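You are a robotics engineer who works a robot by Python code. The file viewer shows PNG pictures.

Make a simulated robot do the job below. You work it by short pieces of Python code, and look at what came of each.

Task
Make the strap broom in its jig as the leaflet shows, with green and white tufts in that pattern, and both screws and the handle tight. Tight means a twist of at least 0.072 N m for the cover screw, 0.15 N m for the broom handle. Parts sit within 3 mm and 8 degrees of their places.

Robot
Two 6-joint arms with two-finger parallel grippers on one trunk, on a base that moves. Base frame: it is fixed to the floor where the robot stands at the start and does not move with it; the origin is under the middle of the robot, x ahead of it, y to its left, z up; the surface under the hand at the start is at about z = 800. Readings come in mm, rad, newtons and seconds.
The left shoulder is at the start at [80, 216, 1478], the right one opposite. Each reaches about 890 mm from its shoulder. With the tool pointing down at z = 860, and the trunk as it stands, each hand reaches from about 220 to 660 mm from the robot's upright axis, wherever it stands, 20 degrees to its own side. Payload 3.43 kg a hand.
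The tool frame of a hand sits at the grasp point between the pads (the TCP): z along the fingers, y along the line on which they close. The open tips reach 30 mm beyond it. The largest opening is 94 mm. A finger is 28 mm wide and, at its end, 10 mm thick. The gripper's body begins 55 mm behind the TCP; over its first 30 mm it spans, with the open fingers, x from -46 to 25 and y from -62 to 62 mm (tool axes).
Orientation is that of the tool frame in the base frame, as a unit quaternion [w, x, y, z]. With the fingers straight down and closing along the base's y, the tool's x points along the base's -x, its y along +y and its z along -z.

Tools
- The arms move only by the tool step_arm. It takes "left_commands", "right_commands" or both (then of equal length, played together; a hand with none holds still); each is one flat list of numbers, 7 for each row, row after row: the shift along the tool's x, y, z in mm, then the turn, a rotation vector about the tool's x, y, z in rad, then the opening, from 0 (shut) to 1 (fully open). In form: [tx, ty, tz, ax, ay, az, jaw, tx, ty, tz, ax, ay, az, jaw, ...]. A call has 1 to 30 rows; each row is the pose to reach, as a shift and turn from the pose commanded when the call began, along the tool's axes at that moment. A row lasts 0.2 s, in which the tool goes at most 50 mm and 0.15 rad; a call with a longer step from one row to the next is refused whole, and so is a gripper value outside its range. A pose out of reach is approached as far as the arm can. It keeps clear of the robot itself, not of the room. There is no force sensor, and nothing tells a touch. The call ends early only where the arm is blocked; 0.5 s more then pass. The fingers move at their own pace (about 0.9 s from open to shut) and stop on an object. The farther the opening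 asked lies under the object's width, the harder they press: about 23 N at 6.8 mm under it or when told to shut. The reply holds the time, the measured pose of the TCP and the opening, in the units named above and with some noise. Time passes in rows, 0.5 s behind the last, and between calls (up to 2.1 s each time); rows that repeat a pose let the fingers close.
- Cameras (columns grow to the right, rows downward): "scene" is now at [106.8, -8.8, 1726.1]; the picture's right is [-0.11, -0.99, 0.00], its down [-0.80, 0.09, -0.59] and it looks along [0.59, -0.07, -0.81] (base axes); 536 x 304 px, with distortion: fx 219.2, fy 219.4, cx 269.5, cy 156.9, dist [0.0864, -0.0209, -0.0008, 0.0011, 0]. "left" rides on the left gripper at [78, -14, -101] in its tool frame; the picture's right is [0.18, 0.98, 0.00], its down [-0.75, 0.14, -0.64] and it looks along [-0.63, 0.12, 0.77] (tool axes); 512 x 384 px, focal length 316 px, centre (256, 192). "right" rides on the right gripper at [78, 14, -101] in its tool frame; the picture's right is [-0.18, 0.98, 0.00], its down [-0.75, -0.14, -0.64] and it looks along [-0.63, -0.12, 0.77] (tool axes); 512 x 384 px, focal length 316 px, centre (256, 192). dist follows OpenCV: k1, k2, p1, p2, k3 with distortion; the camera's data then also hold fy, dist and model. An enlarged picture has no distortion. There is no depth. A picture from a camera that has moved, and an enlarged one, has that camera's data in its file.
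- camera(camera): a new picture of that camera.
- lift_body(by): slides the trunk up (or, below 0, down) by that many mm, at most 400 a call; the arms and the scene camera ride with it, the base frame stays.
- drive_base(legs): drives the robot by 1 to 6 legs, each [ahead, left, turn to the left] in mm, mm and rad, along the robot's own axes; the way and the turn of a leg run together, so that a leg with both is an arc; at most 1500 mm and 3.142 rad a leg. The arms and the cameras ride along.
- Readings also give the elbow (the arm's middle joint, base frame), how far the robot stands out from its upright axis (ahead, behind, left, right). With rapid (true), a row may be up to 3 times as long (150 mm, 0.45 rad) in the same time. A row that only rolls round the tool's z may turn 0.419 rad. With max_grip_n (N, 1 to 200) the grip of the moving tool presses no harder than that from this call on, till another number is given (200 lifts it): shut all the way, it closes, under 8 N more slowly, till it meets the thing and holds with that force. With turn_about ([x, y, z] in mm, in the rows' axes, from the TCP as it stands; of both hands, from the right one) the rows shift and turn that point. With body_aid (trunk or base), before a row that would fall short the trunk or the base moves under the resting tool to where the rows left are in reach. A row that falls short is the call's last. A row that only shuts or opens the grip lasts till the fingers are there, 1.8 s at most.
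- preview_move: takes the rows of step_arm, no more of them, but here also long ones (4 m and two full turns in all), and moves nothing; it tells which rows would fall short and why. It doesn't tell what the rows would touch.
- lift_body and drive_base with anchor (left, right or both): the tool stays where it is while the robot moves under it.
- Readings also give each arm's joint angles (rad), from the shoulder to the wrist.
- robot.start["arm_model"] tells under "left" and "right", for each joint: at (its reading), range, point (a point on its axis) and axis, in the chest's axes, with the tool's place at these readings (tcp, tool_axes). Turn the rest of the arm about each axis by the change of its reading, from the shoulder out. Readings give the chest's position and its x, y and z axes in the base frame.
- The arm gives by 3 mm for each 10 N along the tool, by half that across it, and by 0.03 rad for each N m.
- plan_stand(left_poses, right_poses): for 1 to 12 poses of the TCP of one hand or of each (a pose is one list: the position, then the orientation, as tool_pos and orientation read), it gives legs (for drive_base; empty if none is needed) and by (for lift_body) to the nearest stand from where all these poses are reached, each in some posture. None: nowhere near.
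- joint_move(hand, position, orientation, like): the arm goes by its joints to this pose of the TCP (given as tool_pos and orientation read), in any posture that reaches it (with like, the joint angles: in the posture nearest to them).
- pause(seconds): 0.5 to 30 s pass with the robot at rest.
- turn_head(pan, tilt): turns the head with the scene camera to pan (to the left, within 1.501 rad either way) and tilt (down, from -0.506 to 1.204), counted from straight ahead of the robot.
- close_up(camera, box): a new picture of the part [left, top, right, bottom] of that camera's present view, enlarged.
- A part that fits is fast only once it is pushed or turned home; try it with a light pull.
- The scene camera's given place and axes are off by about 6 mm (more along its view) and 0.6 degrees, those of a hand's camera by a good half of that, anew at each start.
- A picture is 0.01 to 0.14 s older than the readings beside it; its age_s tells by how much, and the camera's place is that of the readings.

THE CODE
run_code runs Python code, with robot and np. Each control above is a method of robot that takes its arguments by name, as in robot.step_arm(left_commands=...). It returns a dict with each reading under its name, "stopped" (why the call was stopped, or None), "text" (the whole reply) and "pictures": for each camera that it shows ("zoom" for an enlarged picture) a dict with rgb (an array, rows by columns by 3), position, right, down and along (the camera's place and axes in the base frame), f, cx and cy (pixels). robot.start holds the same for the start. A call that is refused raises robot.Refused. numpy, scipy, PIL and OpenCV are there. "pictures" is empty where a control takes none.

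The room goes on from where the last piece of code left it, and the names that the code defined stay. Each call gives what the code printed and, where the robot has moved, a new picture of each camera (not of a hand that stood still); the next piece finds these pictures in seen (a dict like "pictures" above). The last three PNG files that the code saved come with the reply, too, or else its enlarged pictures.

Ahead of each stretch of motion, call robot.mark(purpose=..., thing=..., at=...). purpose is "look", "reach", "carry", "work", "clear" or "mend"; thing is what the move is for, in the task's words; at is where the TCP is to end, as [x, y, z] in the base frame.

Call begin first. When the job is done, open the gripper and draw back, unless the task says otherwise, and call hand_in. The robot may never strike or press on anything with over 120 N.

Request:
begin()

```text
The code runs in /workdir/runs/start0.
clock: 0.0
left_tool_pos: [651.8, 122.3, 1136.1]
left_orientation: [0.001, 0.0, 1.0, 0.001]
left_width: 94.1
left_joint angles: [-0.164, 0.757, 0.0, 1.251, 0.0, -2.011, 0.164]
left_elbow: [351.6, 169.1, 1237.4]
right_tool_pos: [585.5, -307.0, 1000.6]
right_orientation: [0.0, 0.0, 1.0, 0.0]
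right_width: 93.9
right_joint angles: [0.18, 0.466, 0.0, 1.33, 0.0, -1.794, -0.18]
right_elbow: [273.8, -253.0, 1170.5]
trunk travel left (down, up): [-809.0, 31.0]
robot x, y, heading: [3.2, 2.8, 0.004]
stands out: [698.0, 332.0, 304.0, 369.0]
chest position: [0.7, 0.1, 1477.4]
chest axes: [[1.0, 0.0, -0.0003], [0.0, 1.0, 0.0], [0.0003, 0.0, 1.0]]
head pan, tilt: [-0.113, 0.941]
at 0 s; pictures: scene, right, left
```

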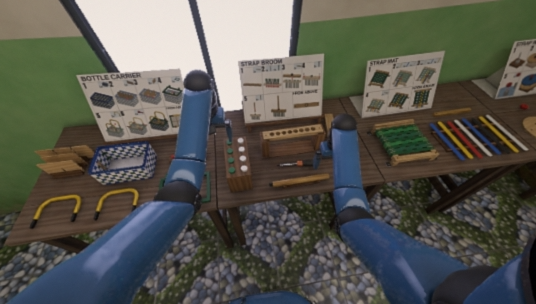

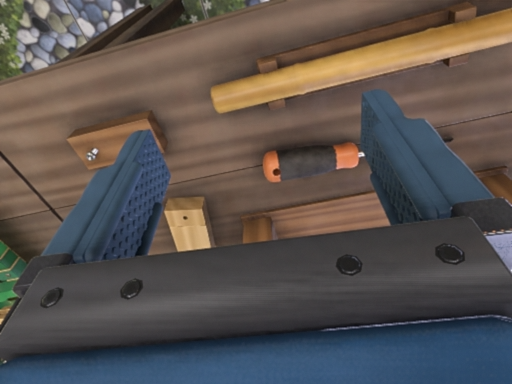

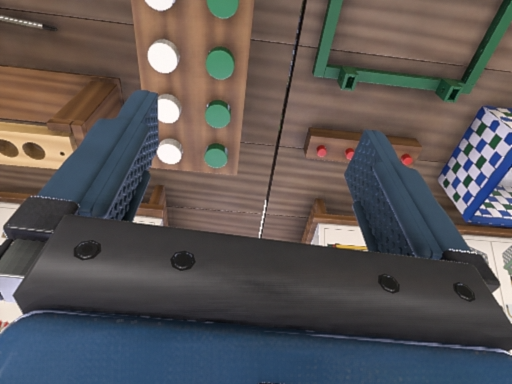

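```python
print(robot.start.keys())
for k,v in robot.start['pictures'].items():
    print(k,{a:b for a,b in v.items() if a!='rgb'})
print(robot.start['arm_model'])
from PIL import Image
def save(p,name,scale=1):
    im=Image.fromarray(p['rgb'].astype(np.uint8))
    if scale!=1: im=im.resize((int(im.width*scale),int(im.height*scale)),Image.LANCZOS)
    im.save(name)
r=robot.close_up(camera='scene',box=[232,48,332,128])
print(r['text'])
z=r['pictures']['zoom']; print(z['rgb'].shape)
save(z,'z1.png',2)
r=robot.close_up(camera='scene',box=[210,110,370,200])
z2=r['pictures']['zoom']; print(z2['rgb'].shape)
save(z2,'z2.png',2)
```

```text
dict_keys(['stopped', 'text', 'clock', 'left_tool_pos', 'left_orientation', 'left_width', 'left_joint angles', 'left_elbow', 'right_tool_pos', 'right_orientation', 'right_width', 'right_joint angles', 'right_elbow', 'trunk travel left (down, up)', 'robot x, y, heading', 'stands out', 'chest position', 'chest axes', 'head pan, tilt', 'pictures', 'arm_model'])
scene {'position': array([ 106.8,   -8.8, 1726.1]), 'right': array([-0.1135, -0.9935,  0.    ]), 'down': array([-0.8026,  0.0917, -0.5894]), 'along': array([ 0.5856, -0.0669, -0.8078]), 'f': 219.2, 'cx': 269.5, 'cy': 156.9, 'fy': 219.4, 'dist': array([ 0.0864, -0.0209, -0.0008,  0.0011,  0.    ]), 'model': 'radial', 'age_s': 0.018}
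right {'position': array([ 508.4, -292.2, 1100. ]), 'right': array([0.1831, 0.9831, 0.0018]), 'down': array([ 0.7537, -0.1415,  0.6417]), 'along': array([ 0.6311, -0.1162, -0.7669]), 'f': 315.6, 'cx': 256.0, 'cy': 192.0, 'age_s': 0.023}
left {'position': array([ 575. ,  105.8, 1236.7]), 'right': array([-1.844e-01,  9.829e-01,  6.000e-04]), 'down': array([0.7547, 0.1412, 0.6407]), 'along': array([ 0.6297,  0.1186, -0.7678]), 'f': 315.6, 'cx': 256.0, 'cy': 192.0, 'age_s': 0.024}
{'left': {'at': [-0.16389, 0.75817, 0.0, 1.2521, -0.00017, -2.0101, 0.16389], 'range': [[-1.8675, 1.8675], [-1.15192, 2.16421], [0.0, 0.0], [0.03491, 2.56563], [-2.86234, 2.86234], [-2.00713, 2.00713], [-3.00197, 3.00197]], 'point': [[79.5, 215.7, 102.1], [79.5, 215.7, 0.2], [153.3, 203.5, -78.7], [352.0, 170.6, -237.4], [458.3, 153.0, -227.6], [651.0, 121.1, -135.7], [651.1, 121.1, -205.7]], 'axis': [[-0.0003, 0.0, 1.0], [-0.1632, -0.9866, 0.0], [0.0, 0.0, 0.0], [-0.1632, -0.9866, 0.0], [-0.8927, 0.1477, -0.4258], [-0.1632, -0.9866, -0.0001], [-0.0005, 0.0, 1.0]], 'slides': [False, False, False, False, False, False, False], 'tcp': [651.2, 121.1, -340.7], 'tool_axes': [[-1.0, 0.0, -0.0005], [0.0, 1.0, 0.0], [0.0005, 0.0, -1.0]]}, 'right': {'at': [0.17942, 0.4653, 0.0, 1.32907, 0.0, -1.79437, -0.17942], 'range': [[-1.8675, 1.8675], [-1.15192, 2.16421], [0.0, 0.0], [0.03491, 2.56563], [-2.86234, 2.86234], [-2.00713, 2.00713], [-3.00197, 3.00197]], 'point': [[79.5, -215.6, 102.1], [79.5, -215.6, 0.2], [127.6, -224.3, -96.9], [272.2, -250.5, -307.0], [377.8, -269.6, -320.5], [585.0, -307.2, -272.6], [585.0, -307.2, -342.6]], 'axis': [[0.0003, 0.0, -1.0], [-0.1784, -0.984, 0.0], [0.0, 0.0, 0.0], [-0.1784, -0.984, 0.0], [0.9594, -0.174, 0.222], [-0.1784, -0.984, 0.0], [0.0002, -0.0001, -1.0]], 'slides':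 [False, False, False, False, False, False, False], 'tcp': [585.0, -307.2, -477.6], 'tool_axes': [[-1.0, 0.0001, -0.0002], [0.0001, 1.0, -0.0001], [0.0002, -0.0001, -1.0]]}}
3.93 times; it has an f, cx and cy of its own
(306, 536, 3)
(306, 536, 3)
at 0 s; pictures: z1.png, z2.png
```

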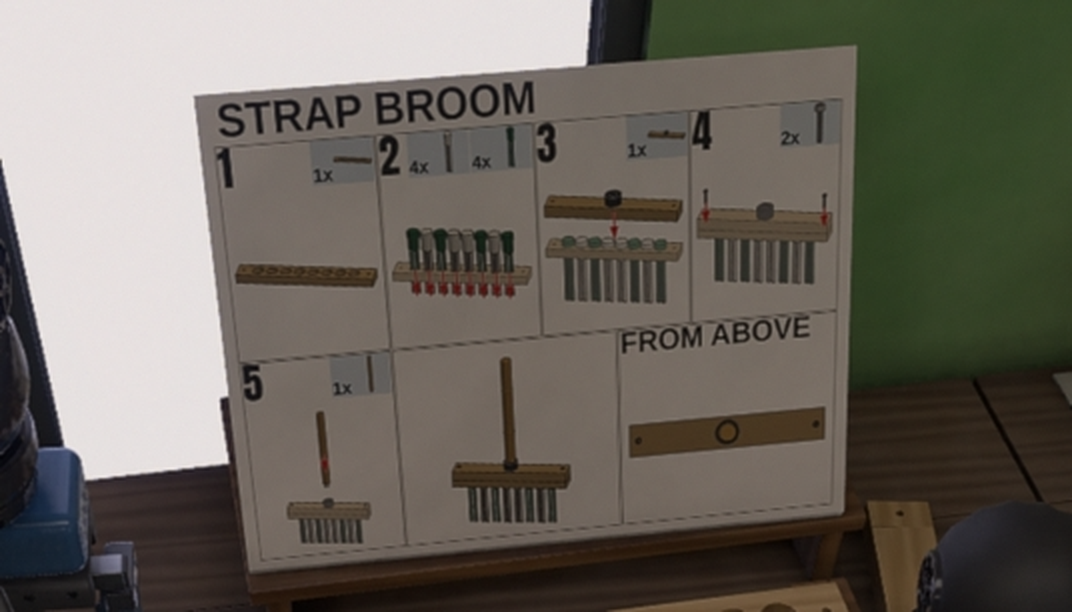

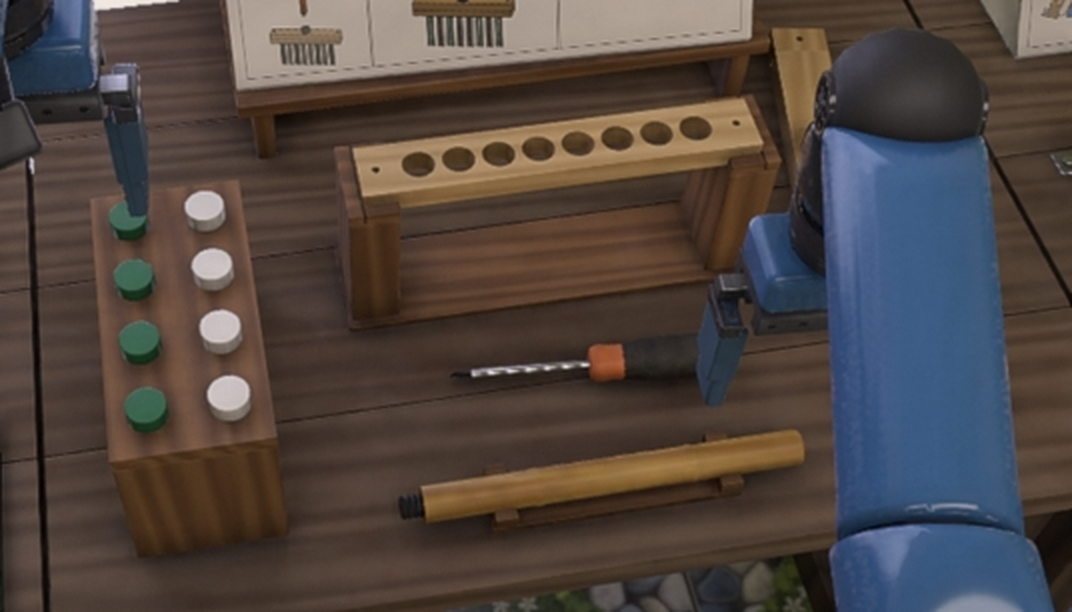

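```python
def zoom(cam,box,name=None,scale=2):
    r=robot.close_up(camera=cam,box=list(box))
    z=r['pictures']['zoom']
    if name: save(z,name,scale)
    return z
za=zoom('scene',[255,68,285,90],'z1.png')
zb=zoom('scene',[280,62,325,90],'z2.png')
zc=zoom('scene',[240,88,290,125],'z3.png')
print({a:b for a,b in za.items() if a!='rgb'})
```

```text
{'position': array([ 106.8,   -8.8, 1726.1]), 'right': array([-0.1135, -0.9935,  0.    ]), 'down': array([-0.8026,  0.0917, -0.5894]), 'along': array([ 0.5856, -0.0669, -0.8078]), 'f': 3156.3, 'cx': 261.0, 'cy': 1260.4, 'age_s': 0.018}
at 0 s; pictures: z1.png, z2.png, z3.png
```

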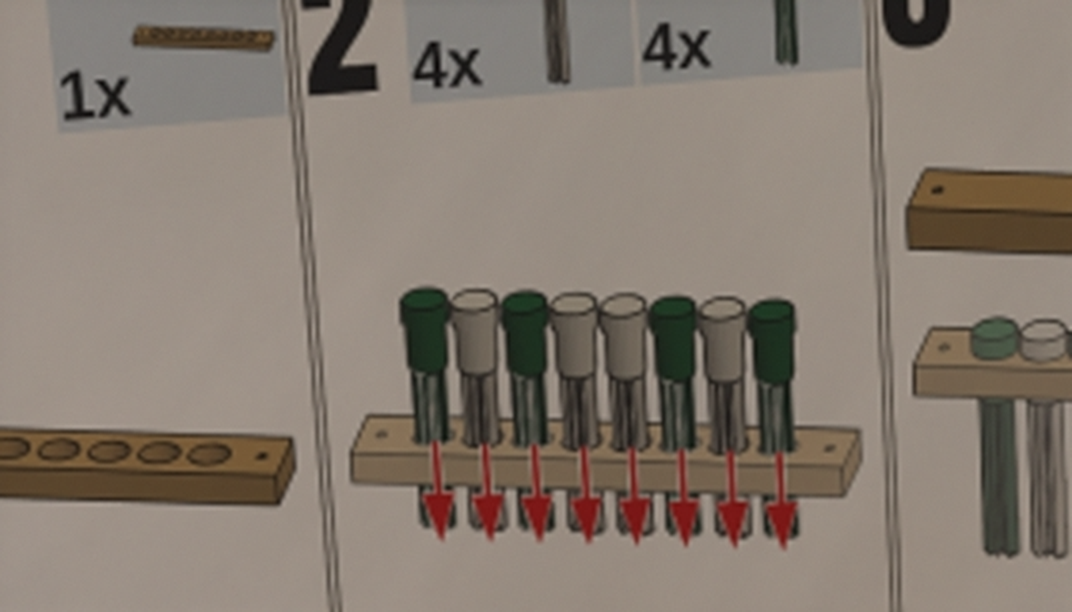

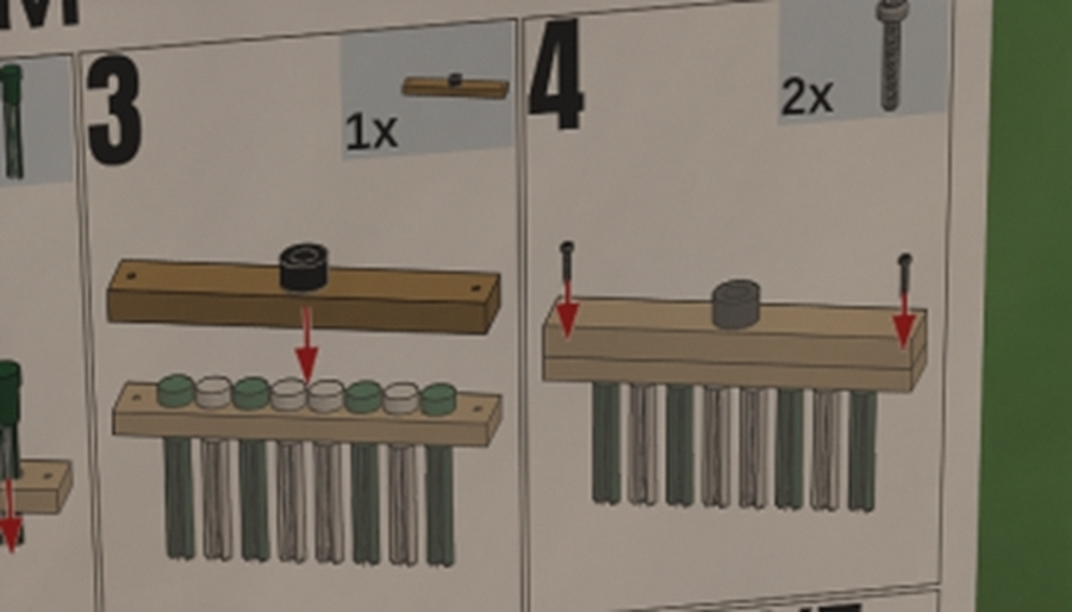

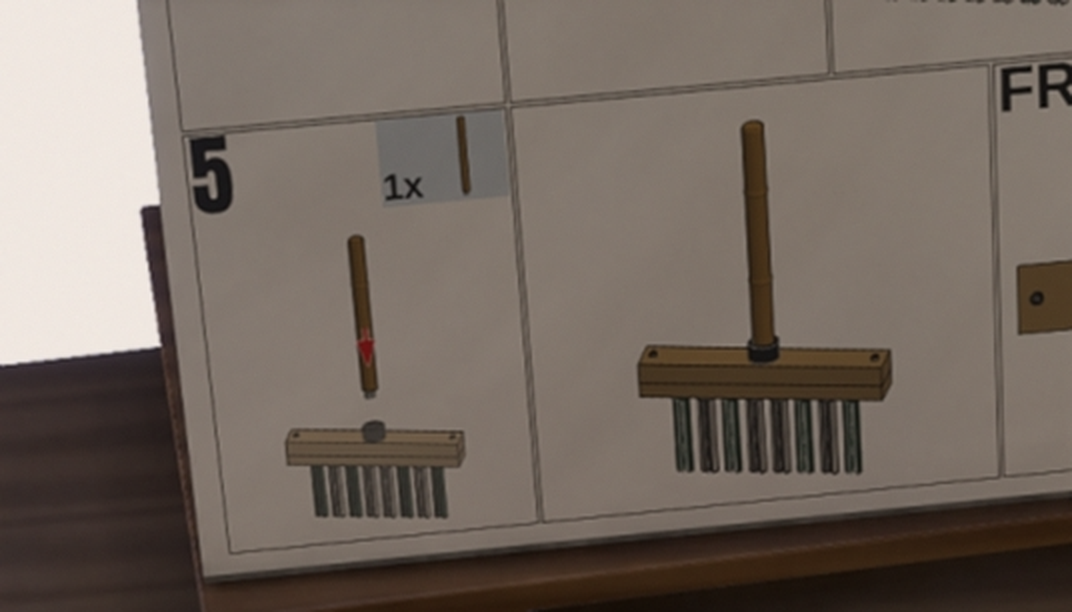

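```python
S0=robot.start['pictures']
save(S0['right'],'z1.png',2); save(S0['left'],'z2.png',2)
zc=zoom('right',[50,95,190,200],'z3.png')
```

```text
at 0 s; pictures: z1.png, z2.png, z3.png
```

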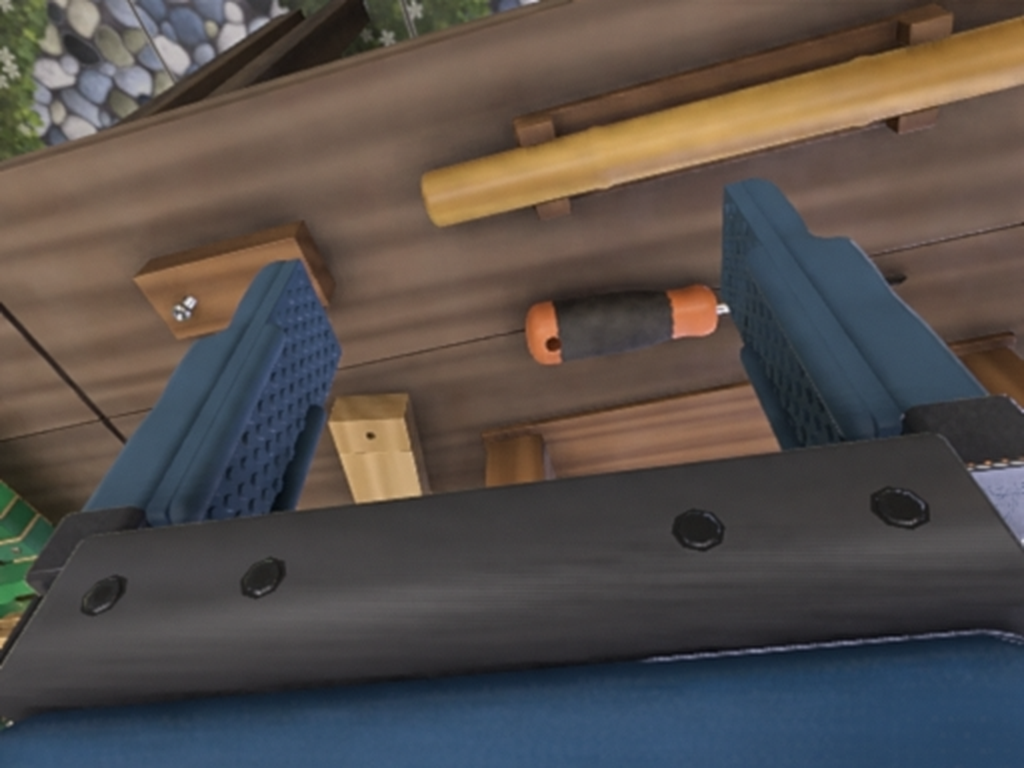

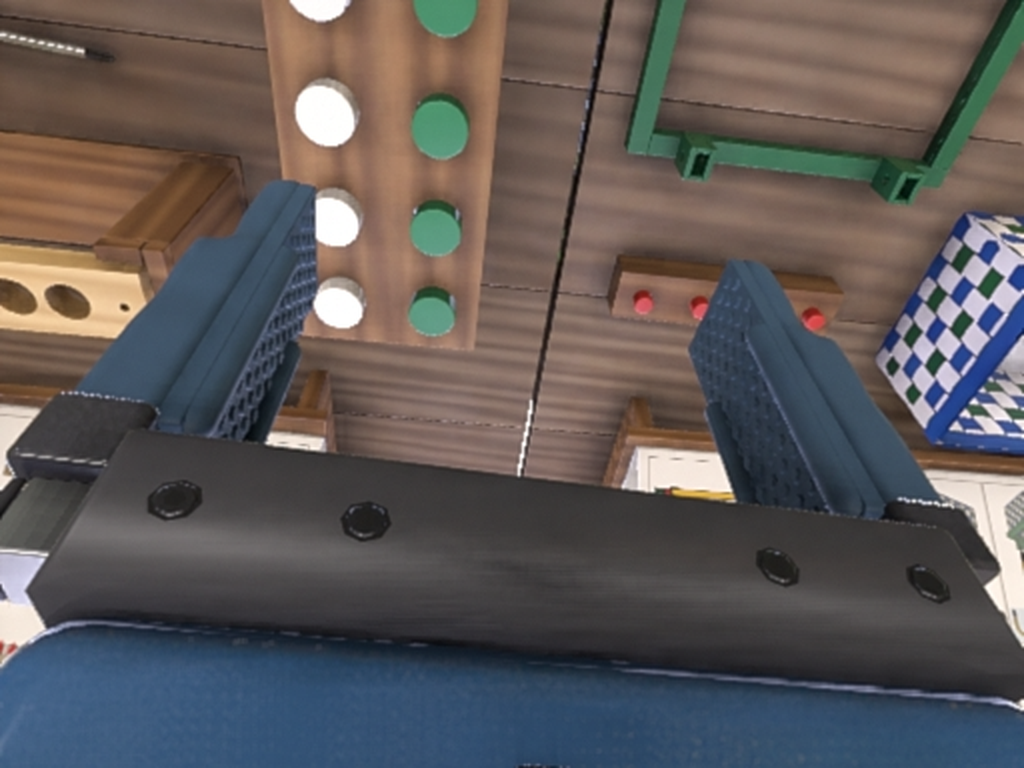

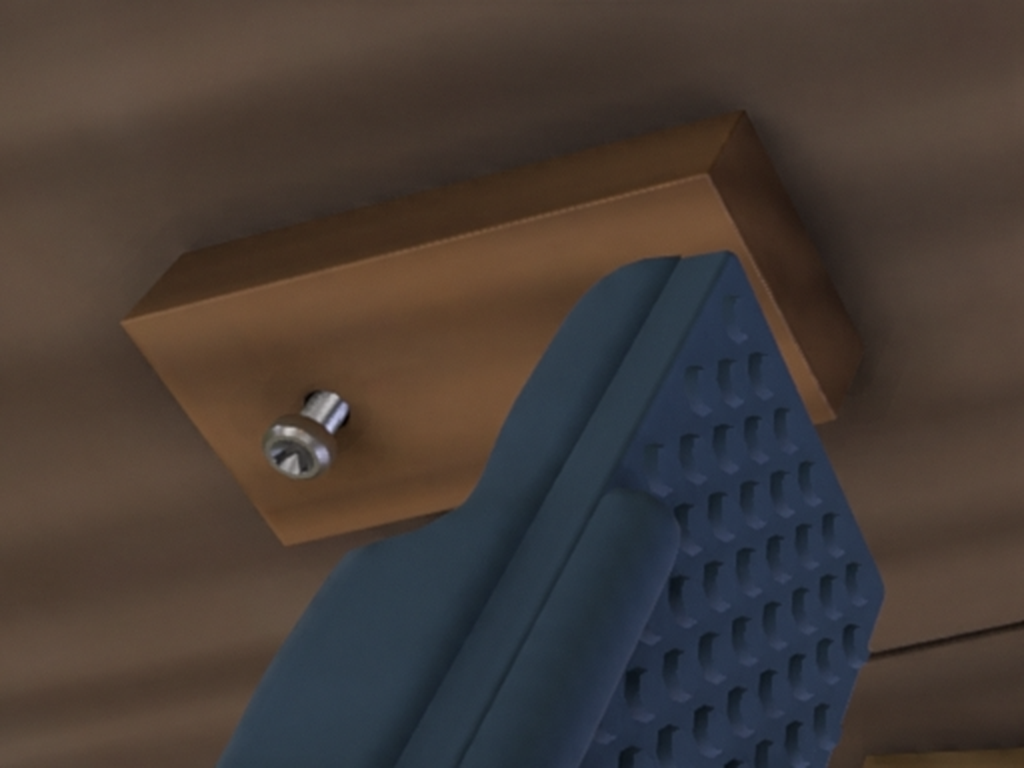

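```python
import cv2
from scipy.spatial.transform import Rotation as Rot
np.set_printoptions(precision=2,suppress=True,linewidth=150)
def ray(p,u,v):
    if 'dist' in p and p.get('dist') is not None and np.any(np.array(p['dist'])!=0):
        K=np.array([[p['f'],0,p['cx']],[0,p.get('fy',p['f']),p['cy']],[0,0,1.]])
        x,y=cv2.undistortPoints(np.array([[[u,v]]],float),K,np.array(p['dist'],float))[0,0]
    else:
        x,y=(u-p['cx'])/p['f'],(v-p['cy'])/p['f']
    d=x*np.array(p['right'])+y*np.array(p['down'])+np.array(p['along'])
    return np.array(p['position'],float),d/np.linalg.norm(d)
def onz(p,u,v,z):
    o,d=ray(p,u,v); return o+d*(z-o[2])/d[2]
def proj(p,P):
    P=np.array(P,float)-p['position']
    x,y,z=P@p['right'],P@p['down'],P@p['along']
    x=x/z;y=y/z
    if 'dist' in p and p.get('dist') is not None:
        k1,k2,p1,p2,k3=p['dist']; r2=x*x+y*y; s=1+k1*r2+k2*r2*r2+k3*r2**3
        x,y=x*s+2*p1*x*y+p2*(r2+2*x*x),y*s+p1*(r2+2*y*y)+2*p2*x*y
    return np.array([p['cx']+p['f']*x,p['cy']+p.get('fy',p['f'])*y]).T
def tri(*rays):
    A=np.zeros((3,3));b=np.zeros(3)
    for o,d in rays:
        M=np.eye(3)-np.outer(d,d);A+=M;b+=M@o
    P=np.linalg.solve(A,b)
    res=[np.linalg.norm(np.cross(P-o,d)) for o,d in rays]
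    return P,np.array(res)
Z={}
Z['s_tufts']=zoom('scene',[218,130,258,194],'z1.png')
Z['s_jig']=zoom('scene',[256,118,332,162],'z2.png')
Z['l_tufts']=zoom('left',[120,0,280,185],'z3.png')
for k in Z: print(k,Z[k]['rgb'].shape,Z[k]['f'])
```

```text
s_tufts (306, 536, 3) 1052.1
s_jig (306, 536, 3) 1532.6
l_tufts (384, 512, 3) 655.1
at 0 s; pictures: z1.png, z2.png, z3.png
```

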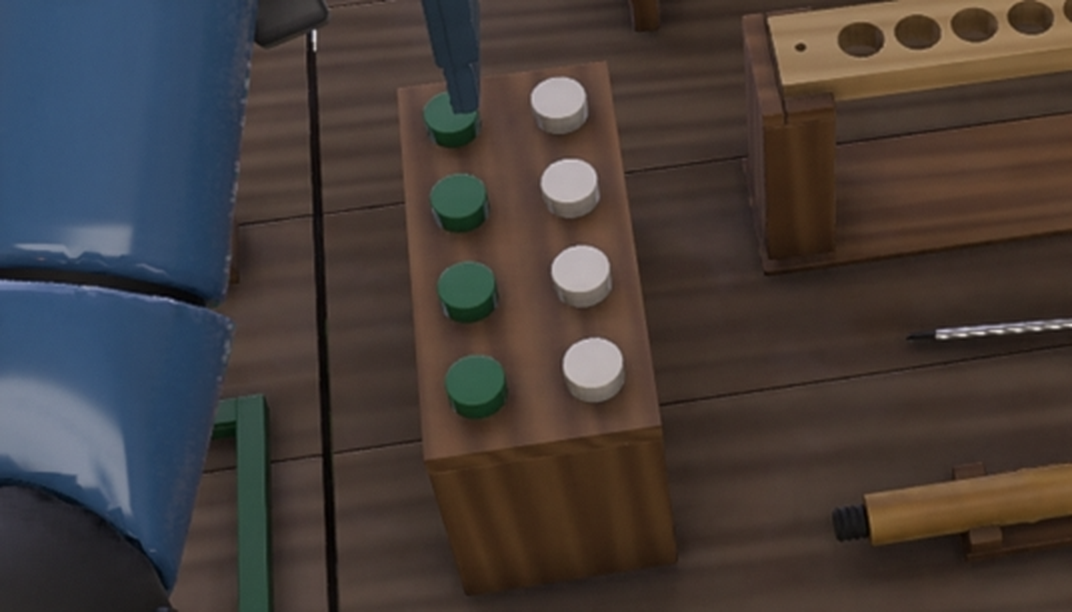

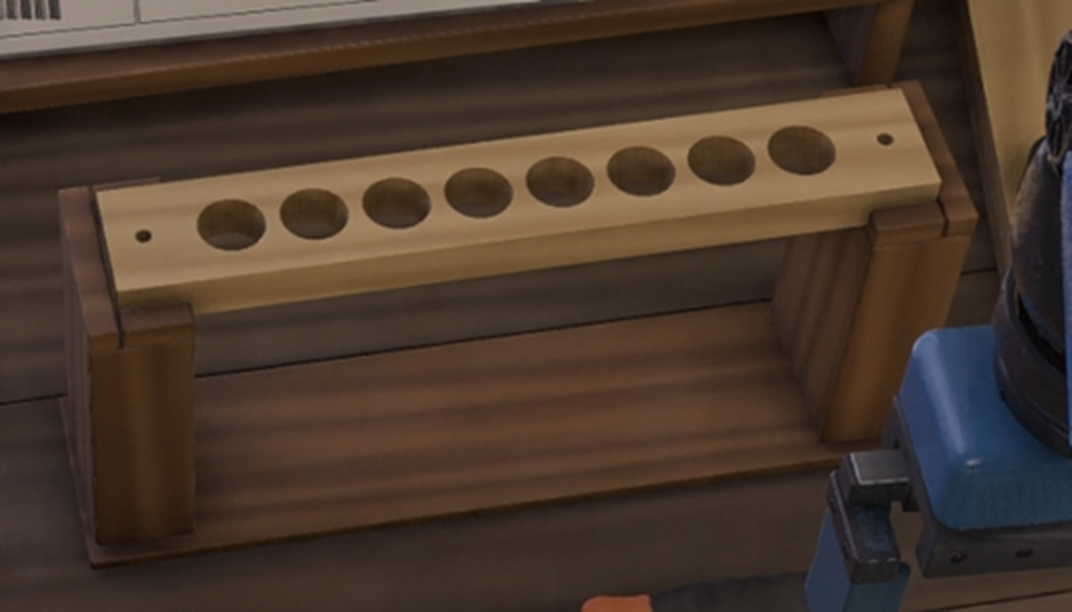

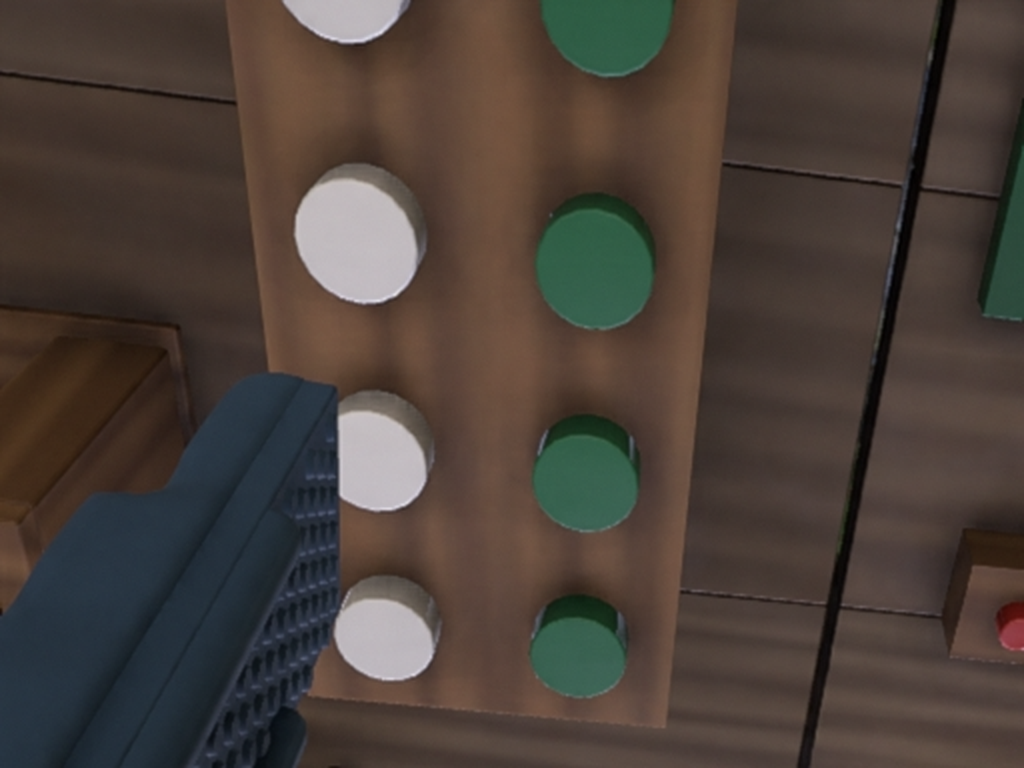

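```python
def R2(k,u,v,s=2): return ray(Z[k],u/s,v/s)
for a,b in [((559,100),(386,633)),((570,182),(381,456)),((581,270),(359,238)),((458,197),(586,482)),((467,286),(596,269)),((398,88),(666,727))]:
    print(tri(R2('s_tufts',*a),R2('l_tufts',*b)))
Z['l_jig']=zoom('left',[0,70,130,170],'z1.png')
Z['s_sd']=zoom('scene',[268,152,340,192],'z2.png')
Z['r_sd']=zoom('right',[200,70,470,250],'z3.png')
```

```text
(array([769.08,  49.76, 958.16]), array([1.6, 1.6]))
(array([722.99,  47.  , 953.36]), array([1.34, 1.34]))
(array([673.47,  43.1 , 952.97]), array([0.21, 0.21]))
(array([714.19,  96.27, 963.05]), array([0.75, 0.75]))
(array([669.58,  93.29, 954.82]), array([1.25, 1.25]))
(array([768.04, 122.22, 979.39]), array([0.49, 0.49]))
at 0 s; pictures: z1.png, z2.png, z3.png
```

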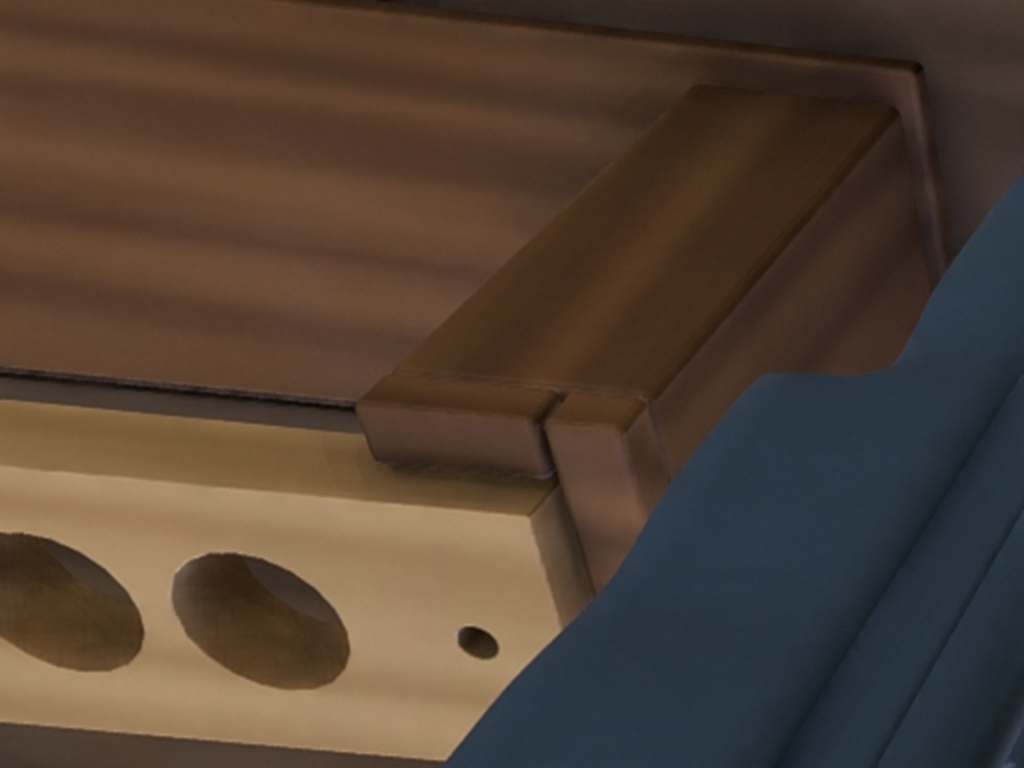

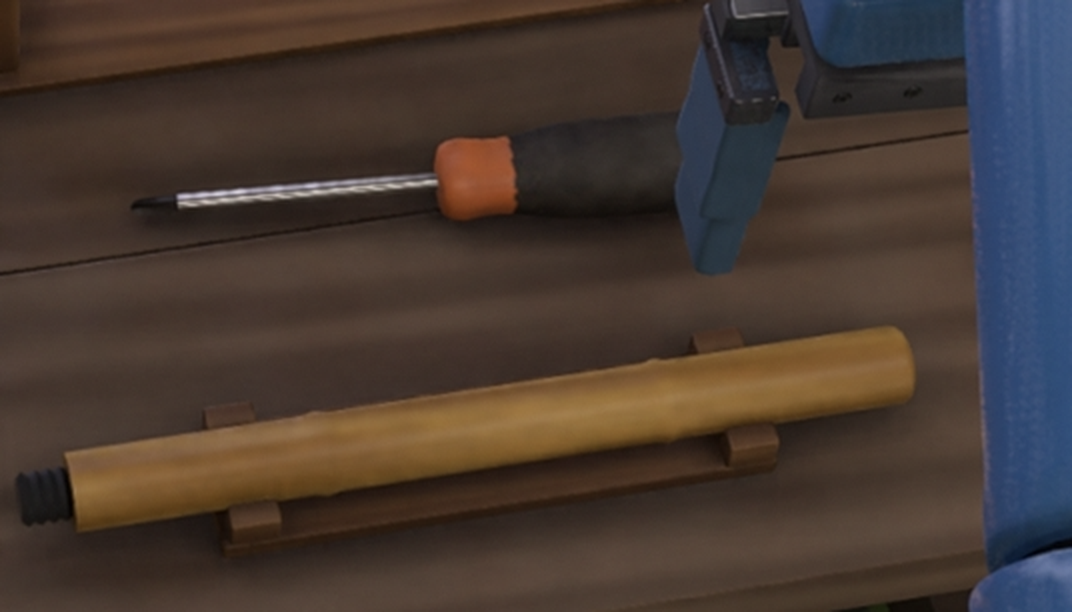

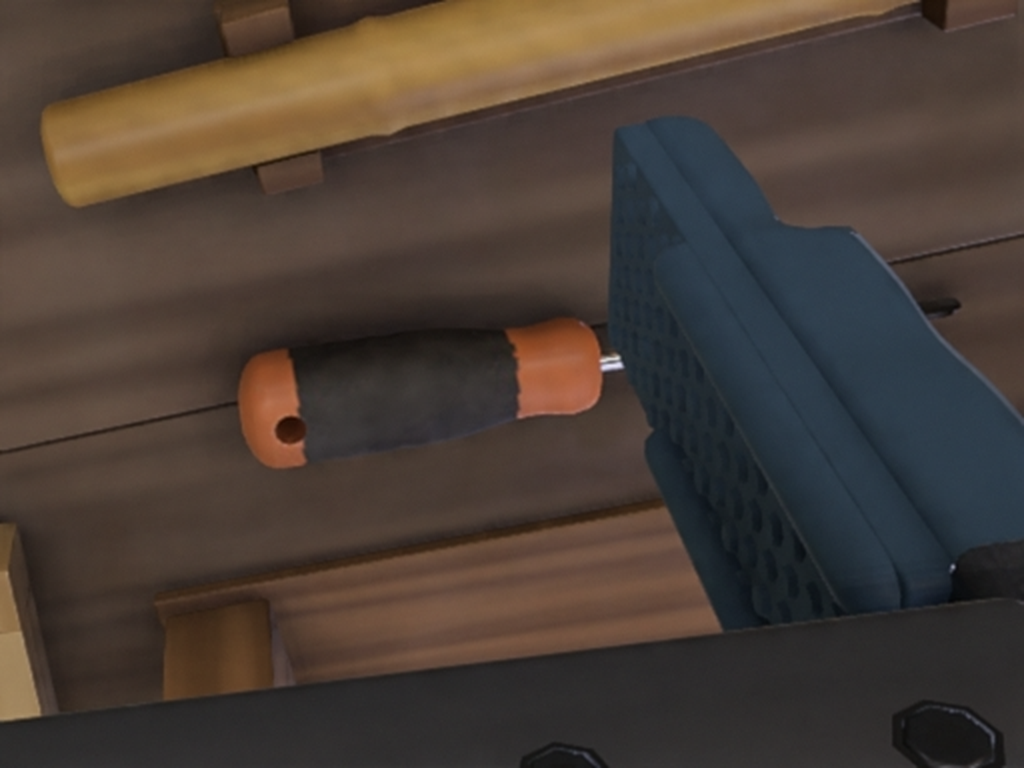

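```python
Z['l0']=S0['left'];Z['r0']=S0['right'];Z['s0']=S0['scene']
print('sd tip',tri(R2('s_sd',132,206),R2('r_sd',961,304),R2('l0',113,59)), tri(R2('r_sd',961,304),R2('l0',113,59)))
print('screw hole L',tri(R2('s_jig',143,236),R2('l_jig',478,642)))
print('hole 1',tri(R2('s_jig',231,224),R2('l_jig',261,620)))
print('bar corner',tri(R2('s_jig',117,291),R2('l_jig',530,515)))
print('jig base corner',tri(R2('s_jig',90,562),R2('l_jig',920,68)))
print('handle end',tri(R2('s_sd',908,363),R2('r_sd',50,155)))
print('sd collar',tri(R2('s_sd',437,180),R2('r_sd',600,364)))
print('tuft rack corners on table', onz(Z['s_tufts'],464/2,594/2,800), onz(Z['s_tufts'],677/2,562/2,800))
for z in (900,920,930,940,950):
    print(z,onz(Z['s_tufts'],425/2,459/2,z),onz(Z['s_tufts'],661/2,427/2,z),onz(Z['s_tufts'],398/2,88/2,z),onz(Z['l_tufts'],666/2,727/2,z))
for z in (900,920,930,940,950):
    print(z,onz(Z['s_jig'],143/2,236/2,z),onz(Z['s_jig'],885/2,139/2,z),onz(Z['l_jig'],478/2,642/2,z))
print('jig base',onz(Z['s_jig'],90/2,568/2,800), onz(Z['l_jig'],920/2,62/2,800),onz(Z['r_sd'],155/2,594/2,800))
print('cover',onz(Z['r0'],370/2,436/2,822), onz(Z['r0'],335/2,397/2,800),onz(Z['r0'],409/2,393/2,800))
print('screw',onz(Z['r0'],182/2,311/2,835))
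```

```text
sd tip (array([ 714.75, -117.12,  809.07]), array([1.92, 0.97, 1.19])) (array([ 714.33, -118.28,  809.14]), array([0.06, 0.06]))
screw hole L (array([803.4 , -69.72, 942.31]), array([1.52, 1.52]))
hole 1 (array([ 806.25, -100.32,  941.16]), array([1.66, 1.66]))
bar corner (array([779.86, -58.39, 942.46]), array([1.42, 1.42]))
jig base corner (array([759.21, -43.79, 818.85]), array([0.56, 0.56]))
handle end (array([ 623.29, -354.73,  814.59]), array([0.47, 0.47]))
sd collar (array([ 711.81, -217.9 ,  813.93]), array([0.71, 0.71]))
tuft rack corners on table [596.74 118.48 800.  ] [602.4   14.03 800.  ]
900 [614.18 121.68 900.  ] [618.99  14.08 900.  ] [838.84 135.79 900.  ] [827.05 127.73 900.  ]
920 [601.9  118.52 920.  ] [606.59  13.53 920.  ] [821.12 132.29 920.  ] [812.08 126.43 920.  ]
930 [595.76 116.94 930.  ] [600.39  13.25 930.  ] [812.26 130.54 930.  ] [804.59 125.78 930.  ]
940 [589.62 115.36 940.  ] [594.19  12.97 940.  ] [803.4  128.79 940.  ] [797.1  125.13 940.  ]
950 [583.47 113.78 950.  ] [587.99  12.7  950.  ] [794.54 127.04 950.  ] [789.62 124.47 950.  ]
900 [843.11 -73.36 900.  ] [ 859.56 -350.31  900.  ] [834.07 -93.96 900.  ]
920 [825.28 -71.8  920.  ] [ 841.34 -342.04  920.  ] [818.68 -82.09 920.  ]
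930 [816.37 -71.02 930.  ] [ 832.22 -337.91  930.  ] [810.98 -76.16 930.  ]
940 [807.45 -70.24 940.  ] [ 823.11 -333.77  940.  ] [803.29 -70.23 940.  ]
950 [798.54 -69.45 950.  ] [ 814.   -329.64  950.  ] [795.6  -64.29 950.  ]
jig base [770.61 -44.61 800.  ] [765.89 -50.01 800.  ] [ 791.15 -364.67  800.  ]
cover [ 762.1  -428.01  822.  ] [ 745.19 -449.24  800.  ] [ 750.59 -402.47  800.  ]
screw [ 649.45 -485.37  835.  ]
at 0 s; pictures: none, as the robot has not moved
```

```python
from scipy.optimize import least_squares
Z['leaf']=z
cs=[(195,97),(857,46),(844,512),(253,572)]
rs=[R2('leaf',*c) for c in cs]
def leafm(q):
    c=np.array([q[0],q[1],q[2]]); R=Rot.from_euler('zy',[0,0]).as_matrix()
    yaw,tilt,w,h=q[3:7]
    ex=np.array([np.sin(yaw),-np.cos(yaw),0]); n=np.array([np.cos(yaw),np.sin(yaw),0])
    up=np.array([0,0,1])*np.cos(tilt)+n*np.sin(tilt)
    return [c-ex*w/2+up*h,c+ex*w/2+up*h,c+ex*w/2,c-ex*w/2],ex,up,c
def f(q):
    P,_,_,_=leafm(q)
    return np.r_[np.concatenate([proj(Z['leaf'],p)-np.array(c)/2 for p,c in zip(P,cs)]),q[2]-850]
s=least_squares(f,[1000,-200,850,0,0.3,400,300]); print(s.x,s.fun)
P,ex,up,c=leafm(s.x); W,H=s.x[5:7]
def rect(pic,x0,x1,y0,y1,k):
    xs,ys=np.meshgrid(np.arange(x0,x1,1/k),np.arange(y0,y1,1/k))
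    PP=P[0]+xs.reshape(-1,1)*ex-ys.reshape(-1,1)*up
    uv=proj(pic,PP).astype(np.float32)-0.5
    return cv2.remap(pic['rgb'].astype(np.uint8),uv[:,0].reshape(xs.shape),uv[:,1].reshape(xs.shape),cv2.INTER_CUBIC)
Image.fromarray(rect(zb,W*0.47,W,H*0.1,H*0.55,5)).save('z1.png')
Image.fromarray(rect(za,W*0.2,W*0.62,H*0.2,H*0.55,5)).save('z2.png')
zz=zoom('scene',[170,170,400,304],'z3.png')
print('edge',onz(Z['s0'],230,207,800),onz(Z['s0'],330,194,800),onz(Z['r0'],0,85,800),onz(Z['r0'],280,0,800))
```

```text
Traceback (most recent call last):
  File "code7", line 5, in <module>
    rs=[R2('leaf',*c) for c in cs]
        ~~^^^^^^^^^^^
  File "code5", line 2, in R2
    def R2(k,u,v,s=2): return ray(Z[k],u/s,v/s)
                              ~~~^^^^^^^^^^^^^^
  File "code4", line 6, in ray
    if 'dist' in p and p.get('dist') is not None and np.any(np.array(p['dist'])!=0):
       ^^^^^^^^^^^
TypeError: argument of type 'int' is not iterable
at 0 s; pictures: none, as the robot has not moved
```

```python
Z['leaf']=zoom('scene',[232,48,332,128])
def leafm(q):
    c=np.array([q[0],q[1],q[2]])
    yaw,tilt,w,h=q[3:7]
    ex=np.array([np.sin(yaw),-np.cos(yaw),0]); n=np.array([np.cos(yaw),np.sin(yaw),0])
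    up=np.array([0,0,1])*np.cos(tilt)+n*np.sin(tilt)
    return [c-ex*w/2+up*h,c+ex*w/2+up*h,c+ex*w/2,c-ex*w/2],ex,up,c
def f(q):
    P,_,_,_=leafm(q)
    return np.r_[np.concatenate([proj(Z['leaf'],p)-np.array(c)/2 for p,c in zip(P,cs)]),q[2]-850]
s=least_squares(f,[1000,-200,850,0,0.3,400,300]); print(s.x,s.fun)
P,ex,up,c=leafm(s.x); W,H=s.x[5:7]
def rect(pic,x0,x1,y0,y1,k):
    xs,ys=np.meshgrid(np.arange(x0,x1,1/k),np.arange(y0,y1,1/k))
    PP=P[0]+xs.reshape(-1,1)*ex-ys.reshape(-1,1)*up
    uv=proj(pic,PP).astype(np.float32)-0.5
    return cv2.remap(pic['rgb'].astype(np.uint8),uv[:,0].reshape(xs.shape),uv[:,1].reshape(xs.shape),cv2.INTER_CUBIC)
Image.fromarray(rect(zb,W*0.47,W,H*0.1,H*0.55,5)).save('z1.png')
Image.fromarray(rect(za,W*0.2,W*0.62,H*0.2,H*0.55,5)).save('z2.png')
zz=zoom('scene',[170,170,400,304],'z3.png')
print('edge',onz(Z['s0'],230,207,800),onz(Z['s0'],330,194,800),onz(Z['r0'],0,85,800),onz(Z['r0'],280,0,800))
```

```text
[ 994.35 -192.03  850.      0.03    0.52  432.73  310.29] [ 0.43  0.19 -0.01 -0.25 -0.01 -0.03 -0.45  0.08 -0.  ]
edge [523.59 120.94 800.  ] [ 535.81 -338.92  800.  ] [ 577.49 -555.61  800.  ] [ 556.75 -280.63  800.  ]
at 0 s; pictures: z1.png, z2.png, z3.png
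```

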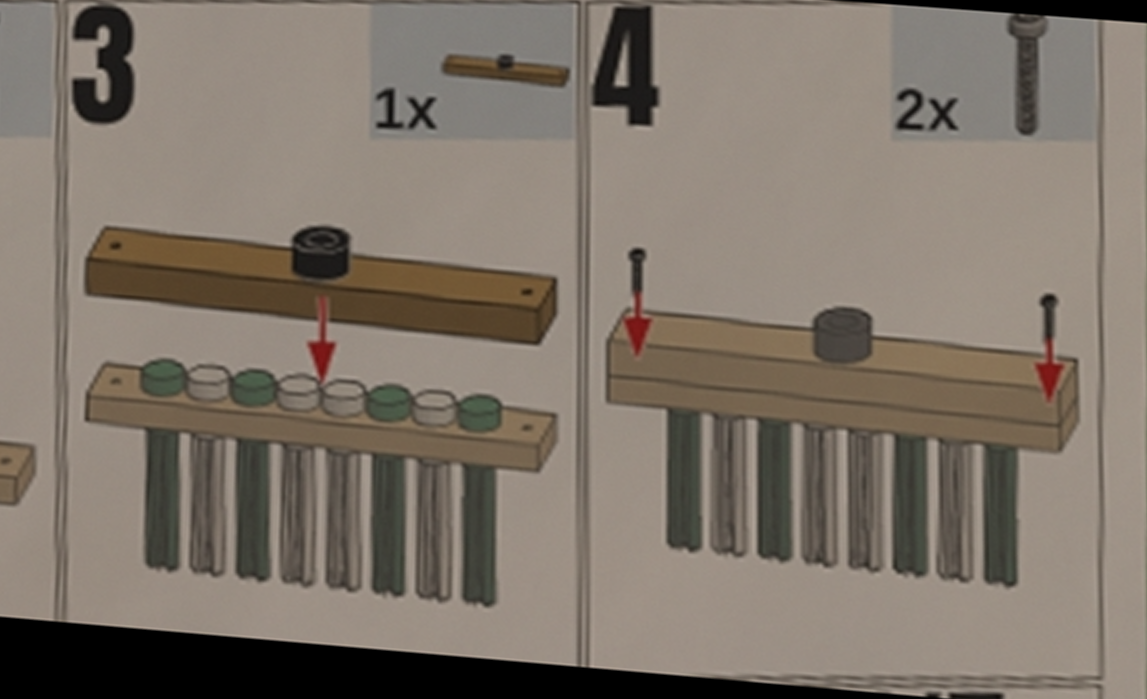

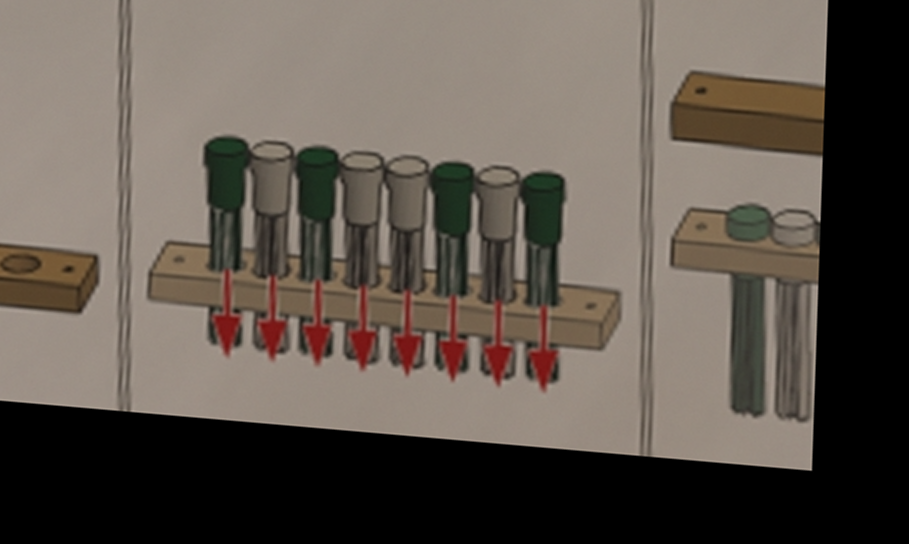

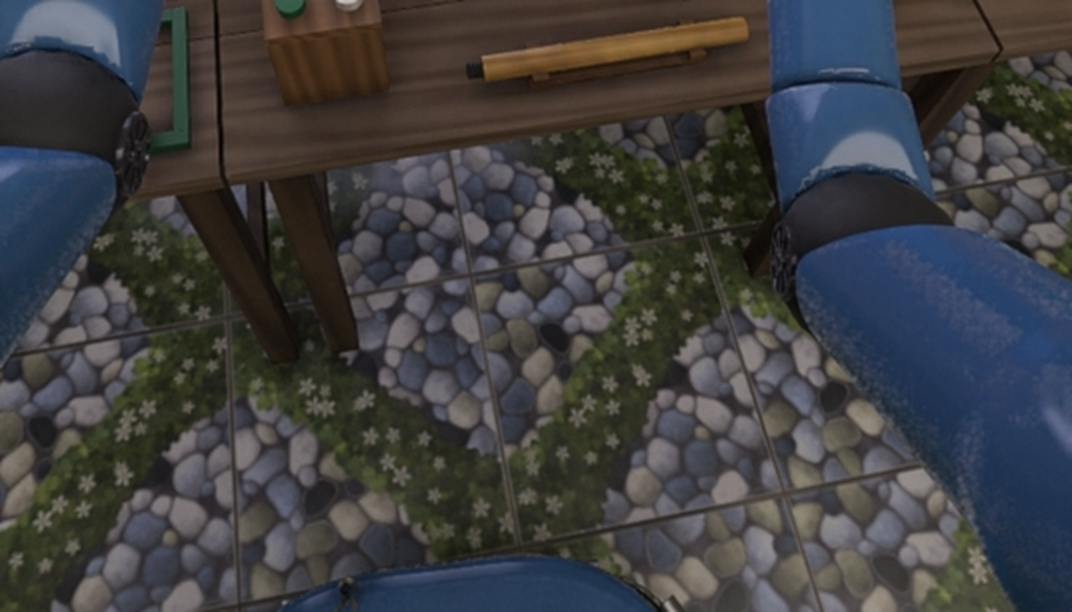

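```python
print('floor seen to',onz(zz,250,278,0),onz(zz,120,305,0),onz(zz,400,305,0),'legs',onz(zz,172,176,0),onz(zz,380,138,0))
AM=robot.start['arm_model']
IDX=[0,1,3,4,5,6]
def fk(h,q):
    m=AM[h]; T=np.eye(4); pts=[]
    for i in range(7):
        a=np.array(m['axis'][i],float); p=np.array(m['point'][i],float)
        pts.append(T[:3,:3]@p+T[:3,3])
        if i==2: continue
        R=Rot.from_rotvec(a/np.linalg.norm(a)*(q[i]-m['at'][i])).as_matrix()
        A=np.eye(4);A[:3,:3]=R;A[:3,3]=p-R@p;T=T@A
    return T[:3,:3]@np.array(m['tcp'])+T[:3,3], T[:3,:3]@np.array(m['tool_axes']).T, pts
def ik(h,p,R,base=(0,0,0),trunk=0,q0=None):
    Rb=Rot.from_euler('z',base[2]).as_matrix()
    pc=Rb.T@(np.array(p,float)-np.array([base[0]+0.7,base[1],1477.4+trunk])); Rc=Rb.T@R
    q0=np.array(AM[h]['at'] if q0 is None else q0,float)
    def f(x):
        q=np.zeros(7);q[IDX]=x
        a,b,_=fk(h,q)
        return np.r_[a-pc,200*Rot.from_matrix(b@Rc.T).as_rotvec()]
    s=least_squares(f,q0[IDX],method='lm')
    q=np.zeros(7);q[IDX]=s.x
    rg=np.array(AM[h]['range']); mg=np.minimum(q-rg[:,0],rg[:,1]-q); mg[2]=9
    return q,np.linalg.norm(s.fun),mg
RD=np.diag([-1.,1,-1])
def Rz(a): return Rot.from_euler('z',a,degrees=True).as_matrix()
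def Ry(a): return Rot.from_euler('y',a,degrees=True).as_matrix()
def Rx(a): return Rot.from_euler('x',a,degrees=True).as_matrix()
def down(yaw=0,tilt=0):
    # yaw about base z (0: closing along y, camera on the robot's side); tilt>0: tip leans away from the camera side
    return Rz(yaw)@Ry(-tilt)@RD
print(down(0,20)[:,2])
def show(h,p,R,base,trunk,q0=None,lab=''):
    q,e,mg=ik(h,p,R,base,trunk,q0); print(lab,np.array(p),'err %.1f'%e,'q',q,'minmargin %.2f j%d'%(mg.min(),mg.argmin())); return q
for base in [(175,0,0)]:
  for tilt in (0,10):
    print('tilt',tilt)
    for p in [(625,42),(622,92),(770,48),(766,98)]:
        for zt in (967,1110): show('right',(*p,zt),down(35,tilt),base,31)
    for p in [(806,-100),(812,-200),(819,-303)]:
        for zt in (967,1110): show('right',(*p,zt),down(93,tilt),base,31)
```

```text
floor seen to [262.22 -73.14   0.  ] [238.83 297.24   0.  ] [ 149.81 -481.99    0.  ] legs [569.4  137.44   0.  ] [ 612.38 -556.75    0.  ]
[ 0.34  0.   -0.94]
tilt 0
 [625  42 967] err 0.0 q [-0.61  0.27  0.    1.43  0.   -1.7  -0.  ] minmargin 0.31 j5
 [ 625   42 1110] err 0.0 q [-0.61  0.35  0.    1.76  0.   -2.12 -0.  ] minmargin -0.11 j5
 [622  92 967] err 0.0 q [-0.7   0.35  0.    1.31  0.   -1.66  0.09] minmargin 0.35 j5
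 [ 622   92 1110] err 0.0 q [-0.7   0.42  0.    1.65  0.   -2.08  0.09] minmargin -0.07 j5
 [770  48 967] err 0.0 q [-0.47  0.75  0.    0.64  0.   -1.38 -0.14] minmargin 0.60 j3
 [ 770   48 1110] err 0.0 q [-0.47  0.71  0.    1.16  0.   -1.87 -0.14] minmargin 0.14 j5
 [766  98 967] err 2.5 q [-0.55  0.96  0.    0.22  0.   -1.17 -0.06] minmargin 0.18 j3
 [ 766   98 1110] err 0.0 q [-0.55  0.78  0.    1.02  0.   -1.8  -0.06] minmargin 0.20 j5
 [ 806 -100  967] err 0.0 q [-0.21  0.66  0.    0.8   0.   -1.46 -1.42] minmargin 0.55 j5
 [ 806 -100 1110] err 0.0 q [-0.21  0.66  0.    1.25  0.   -1.91 -1.42] minmargin 0.10 j5
 [ 812 -200  967] err 0.0 q [-0.03  0.63  0.    0.85  0.   -1.48 -1.6 ] minmargin 0.53 j5
 [ 812 -200 1110] err 0.0 q [-0.03  0.64  0.    1.28  0.   -1.92 -1.6 ] minmargin 0.08 j5
 [ 819 -303  967] err 0.0 q [ 0.15  0.7   0.    0.72  0.   -1.42 -1.78] minmargin 0.58 j5
 [ 819 -303 1110] err 0.0 q [ 0.15  0.68  0.    1.21  0.   -1.89 -1.78] minmargin 0.12 j5
tilt 10
 [625  42 967] err 0.0 q [-0.61  0.16  0.    1.56  0.   -1.55 -0.  ] minmargin 0.46 j5
 [ 625   42 1110] err 0.0 q [-0.61  0.26  0.    1.89  0.   -1.98 -0.  ] minmargin 0.03 j5
 [622  92 967] err 0.0 q [-0.7   0.24  0.    1.45 -0.02 -1.52  0.09] minmargin 0.48 j5
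 [ 622   92 1110] err 0.0 q [-0.7   0.33  0.    1.79 -0.02 -1.95  0.09] minmargin 0.06 j5
 [770  48 967] err 0.0 q [-0.46  0.58  0.    0.94  0.03 -1.34 -0.15] minmargin 0.67 j5
 [ 770   48 1110] err 0.0 q [-0.46  0.6   0.    1.35  0.03 -1.77 -0.14] minmargin 0.23 j5
 [766  98 967] err 0.0 q [-0.55  0.67  0.    0.77  0.01 -1.26 -0.07] minmargin 0.73 j3
 [ 766   98 1110] err 0.0 q [-0.55  0.66  0.    1.24  0.01 -1.72 -0.06] minmargin 0.28 j5
 [ 806 -100  967] err 0.0 q [-0.14  0.64  0.    0.82  0.18 -1.45 -1.5 ] minmargin 0.56 j5
 [ 806 -100 1110] err 0.0 q [-0.14  0.64  0.    1.27  0.18 -1.89 -1.42] minmargin 0.12 j5
 [ 812 -200  967] err 0.0 q [ 0.04  0.65  0.    0.81  0.17 -1.48 -1.68] minmargin 0.53 j5
 [ 812 -200 1110] err 0.0 q [ 0.04  0.64  0.    1.27  0.19 -1.92 -1.6 ] minmargin 0.09 j5
 [ 819 -303  967] err 0.0 q [ 0.21  0.76  0.    0.61  0.17 -1.41 -1.87] minmargin 0.57 j3
 [ 819 -303 1110] err 0.0 q [ 0.21  0.71  0.    1.15  0.18 -1.9  -1.78] minmargin 0.11 j5
at 0 s; pictures: none, as the robot has not moved
```

```python
def q2R(q): return Rot.from_quat([q[1],q[2],q[3],q[0]]).as_matrix()
def R2q(R):
    q=Rot.from_matrix(R).as_quat(); return [q[3],q[0],q[1],q[2]]
CAM={'right':(np.array([78,14,-101.]),np.array([[-0.1831,0.9831,0],[-0.7537,-0.1415,-0.6417],[-0.6311,-0.1162,0.7669]])),}
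Rr=q2R(robot.start['right_orientation']); pr=np.array(robot.start['right_tool_pos'])
Rl=q2R(robot.start['left_orientation']); pl=np.array(robot.start['left_tool_pos'])
for h,R_,p_ in (('right',Rr,pr),('left',Rl,pl)):
    c=S0[h]; print(h,R_.T@(c['position']-p_),R_.T@c['right'],R_.T@c['down'],R_.T@c['along'])
def tooly(pic,u,v,y,R_,p_):
    o,d=ray(pic,u,v); o=R_.T@(o-p_); d=R_.T@d
    return o+d*(y-o[1])/d[1]
Z['rf1']=zoom('right',[110,115,200,260],'z1.png')
Z['rf2']=zoom('right',[340,80,450,230],'z2.png')
for uv,y in [((300,262),-47),((341,353),-47),((322,410),-47),((724,185),47),((722,290),47),((742,345),47)]:
    print(uv,tooly(S0['right'],uv[0]/2,uv[1]/2,y,Rr,pr))
```

```text
right [ 77.1  14.8 -99.4] [-0.18  0.98 -0.  ] [-0.75 -0.14 -0.64] [-0.63 -0.12  0.77]
left [  76.6   -16.3  -100.79] [0.18 0.98 0.  ] [-0.76  0.14 -0.64] [-0.63  0.12  0.77]
(300, 262) [ 14.58 -47.    32.08]
(341, 353) [-12.49 -47.    32.05]
(322, 410) [-12.66 -47.    10.17]
(724, 185) [20.45 47.   21.21]
(722, 290) [-3.39 47.   20.25]
(742, 345) [-6.52 47.    4.08]
at 0 s; pictures: z1.png, z2.png
```

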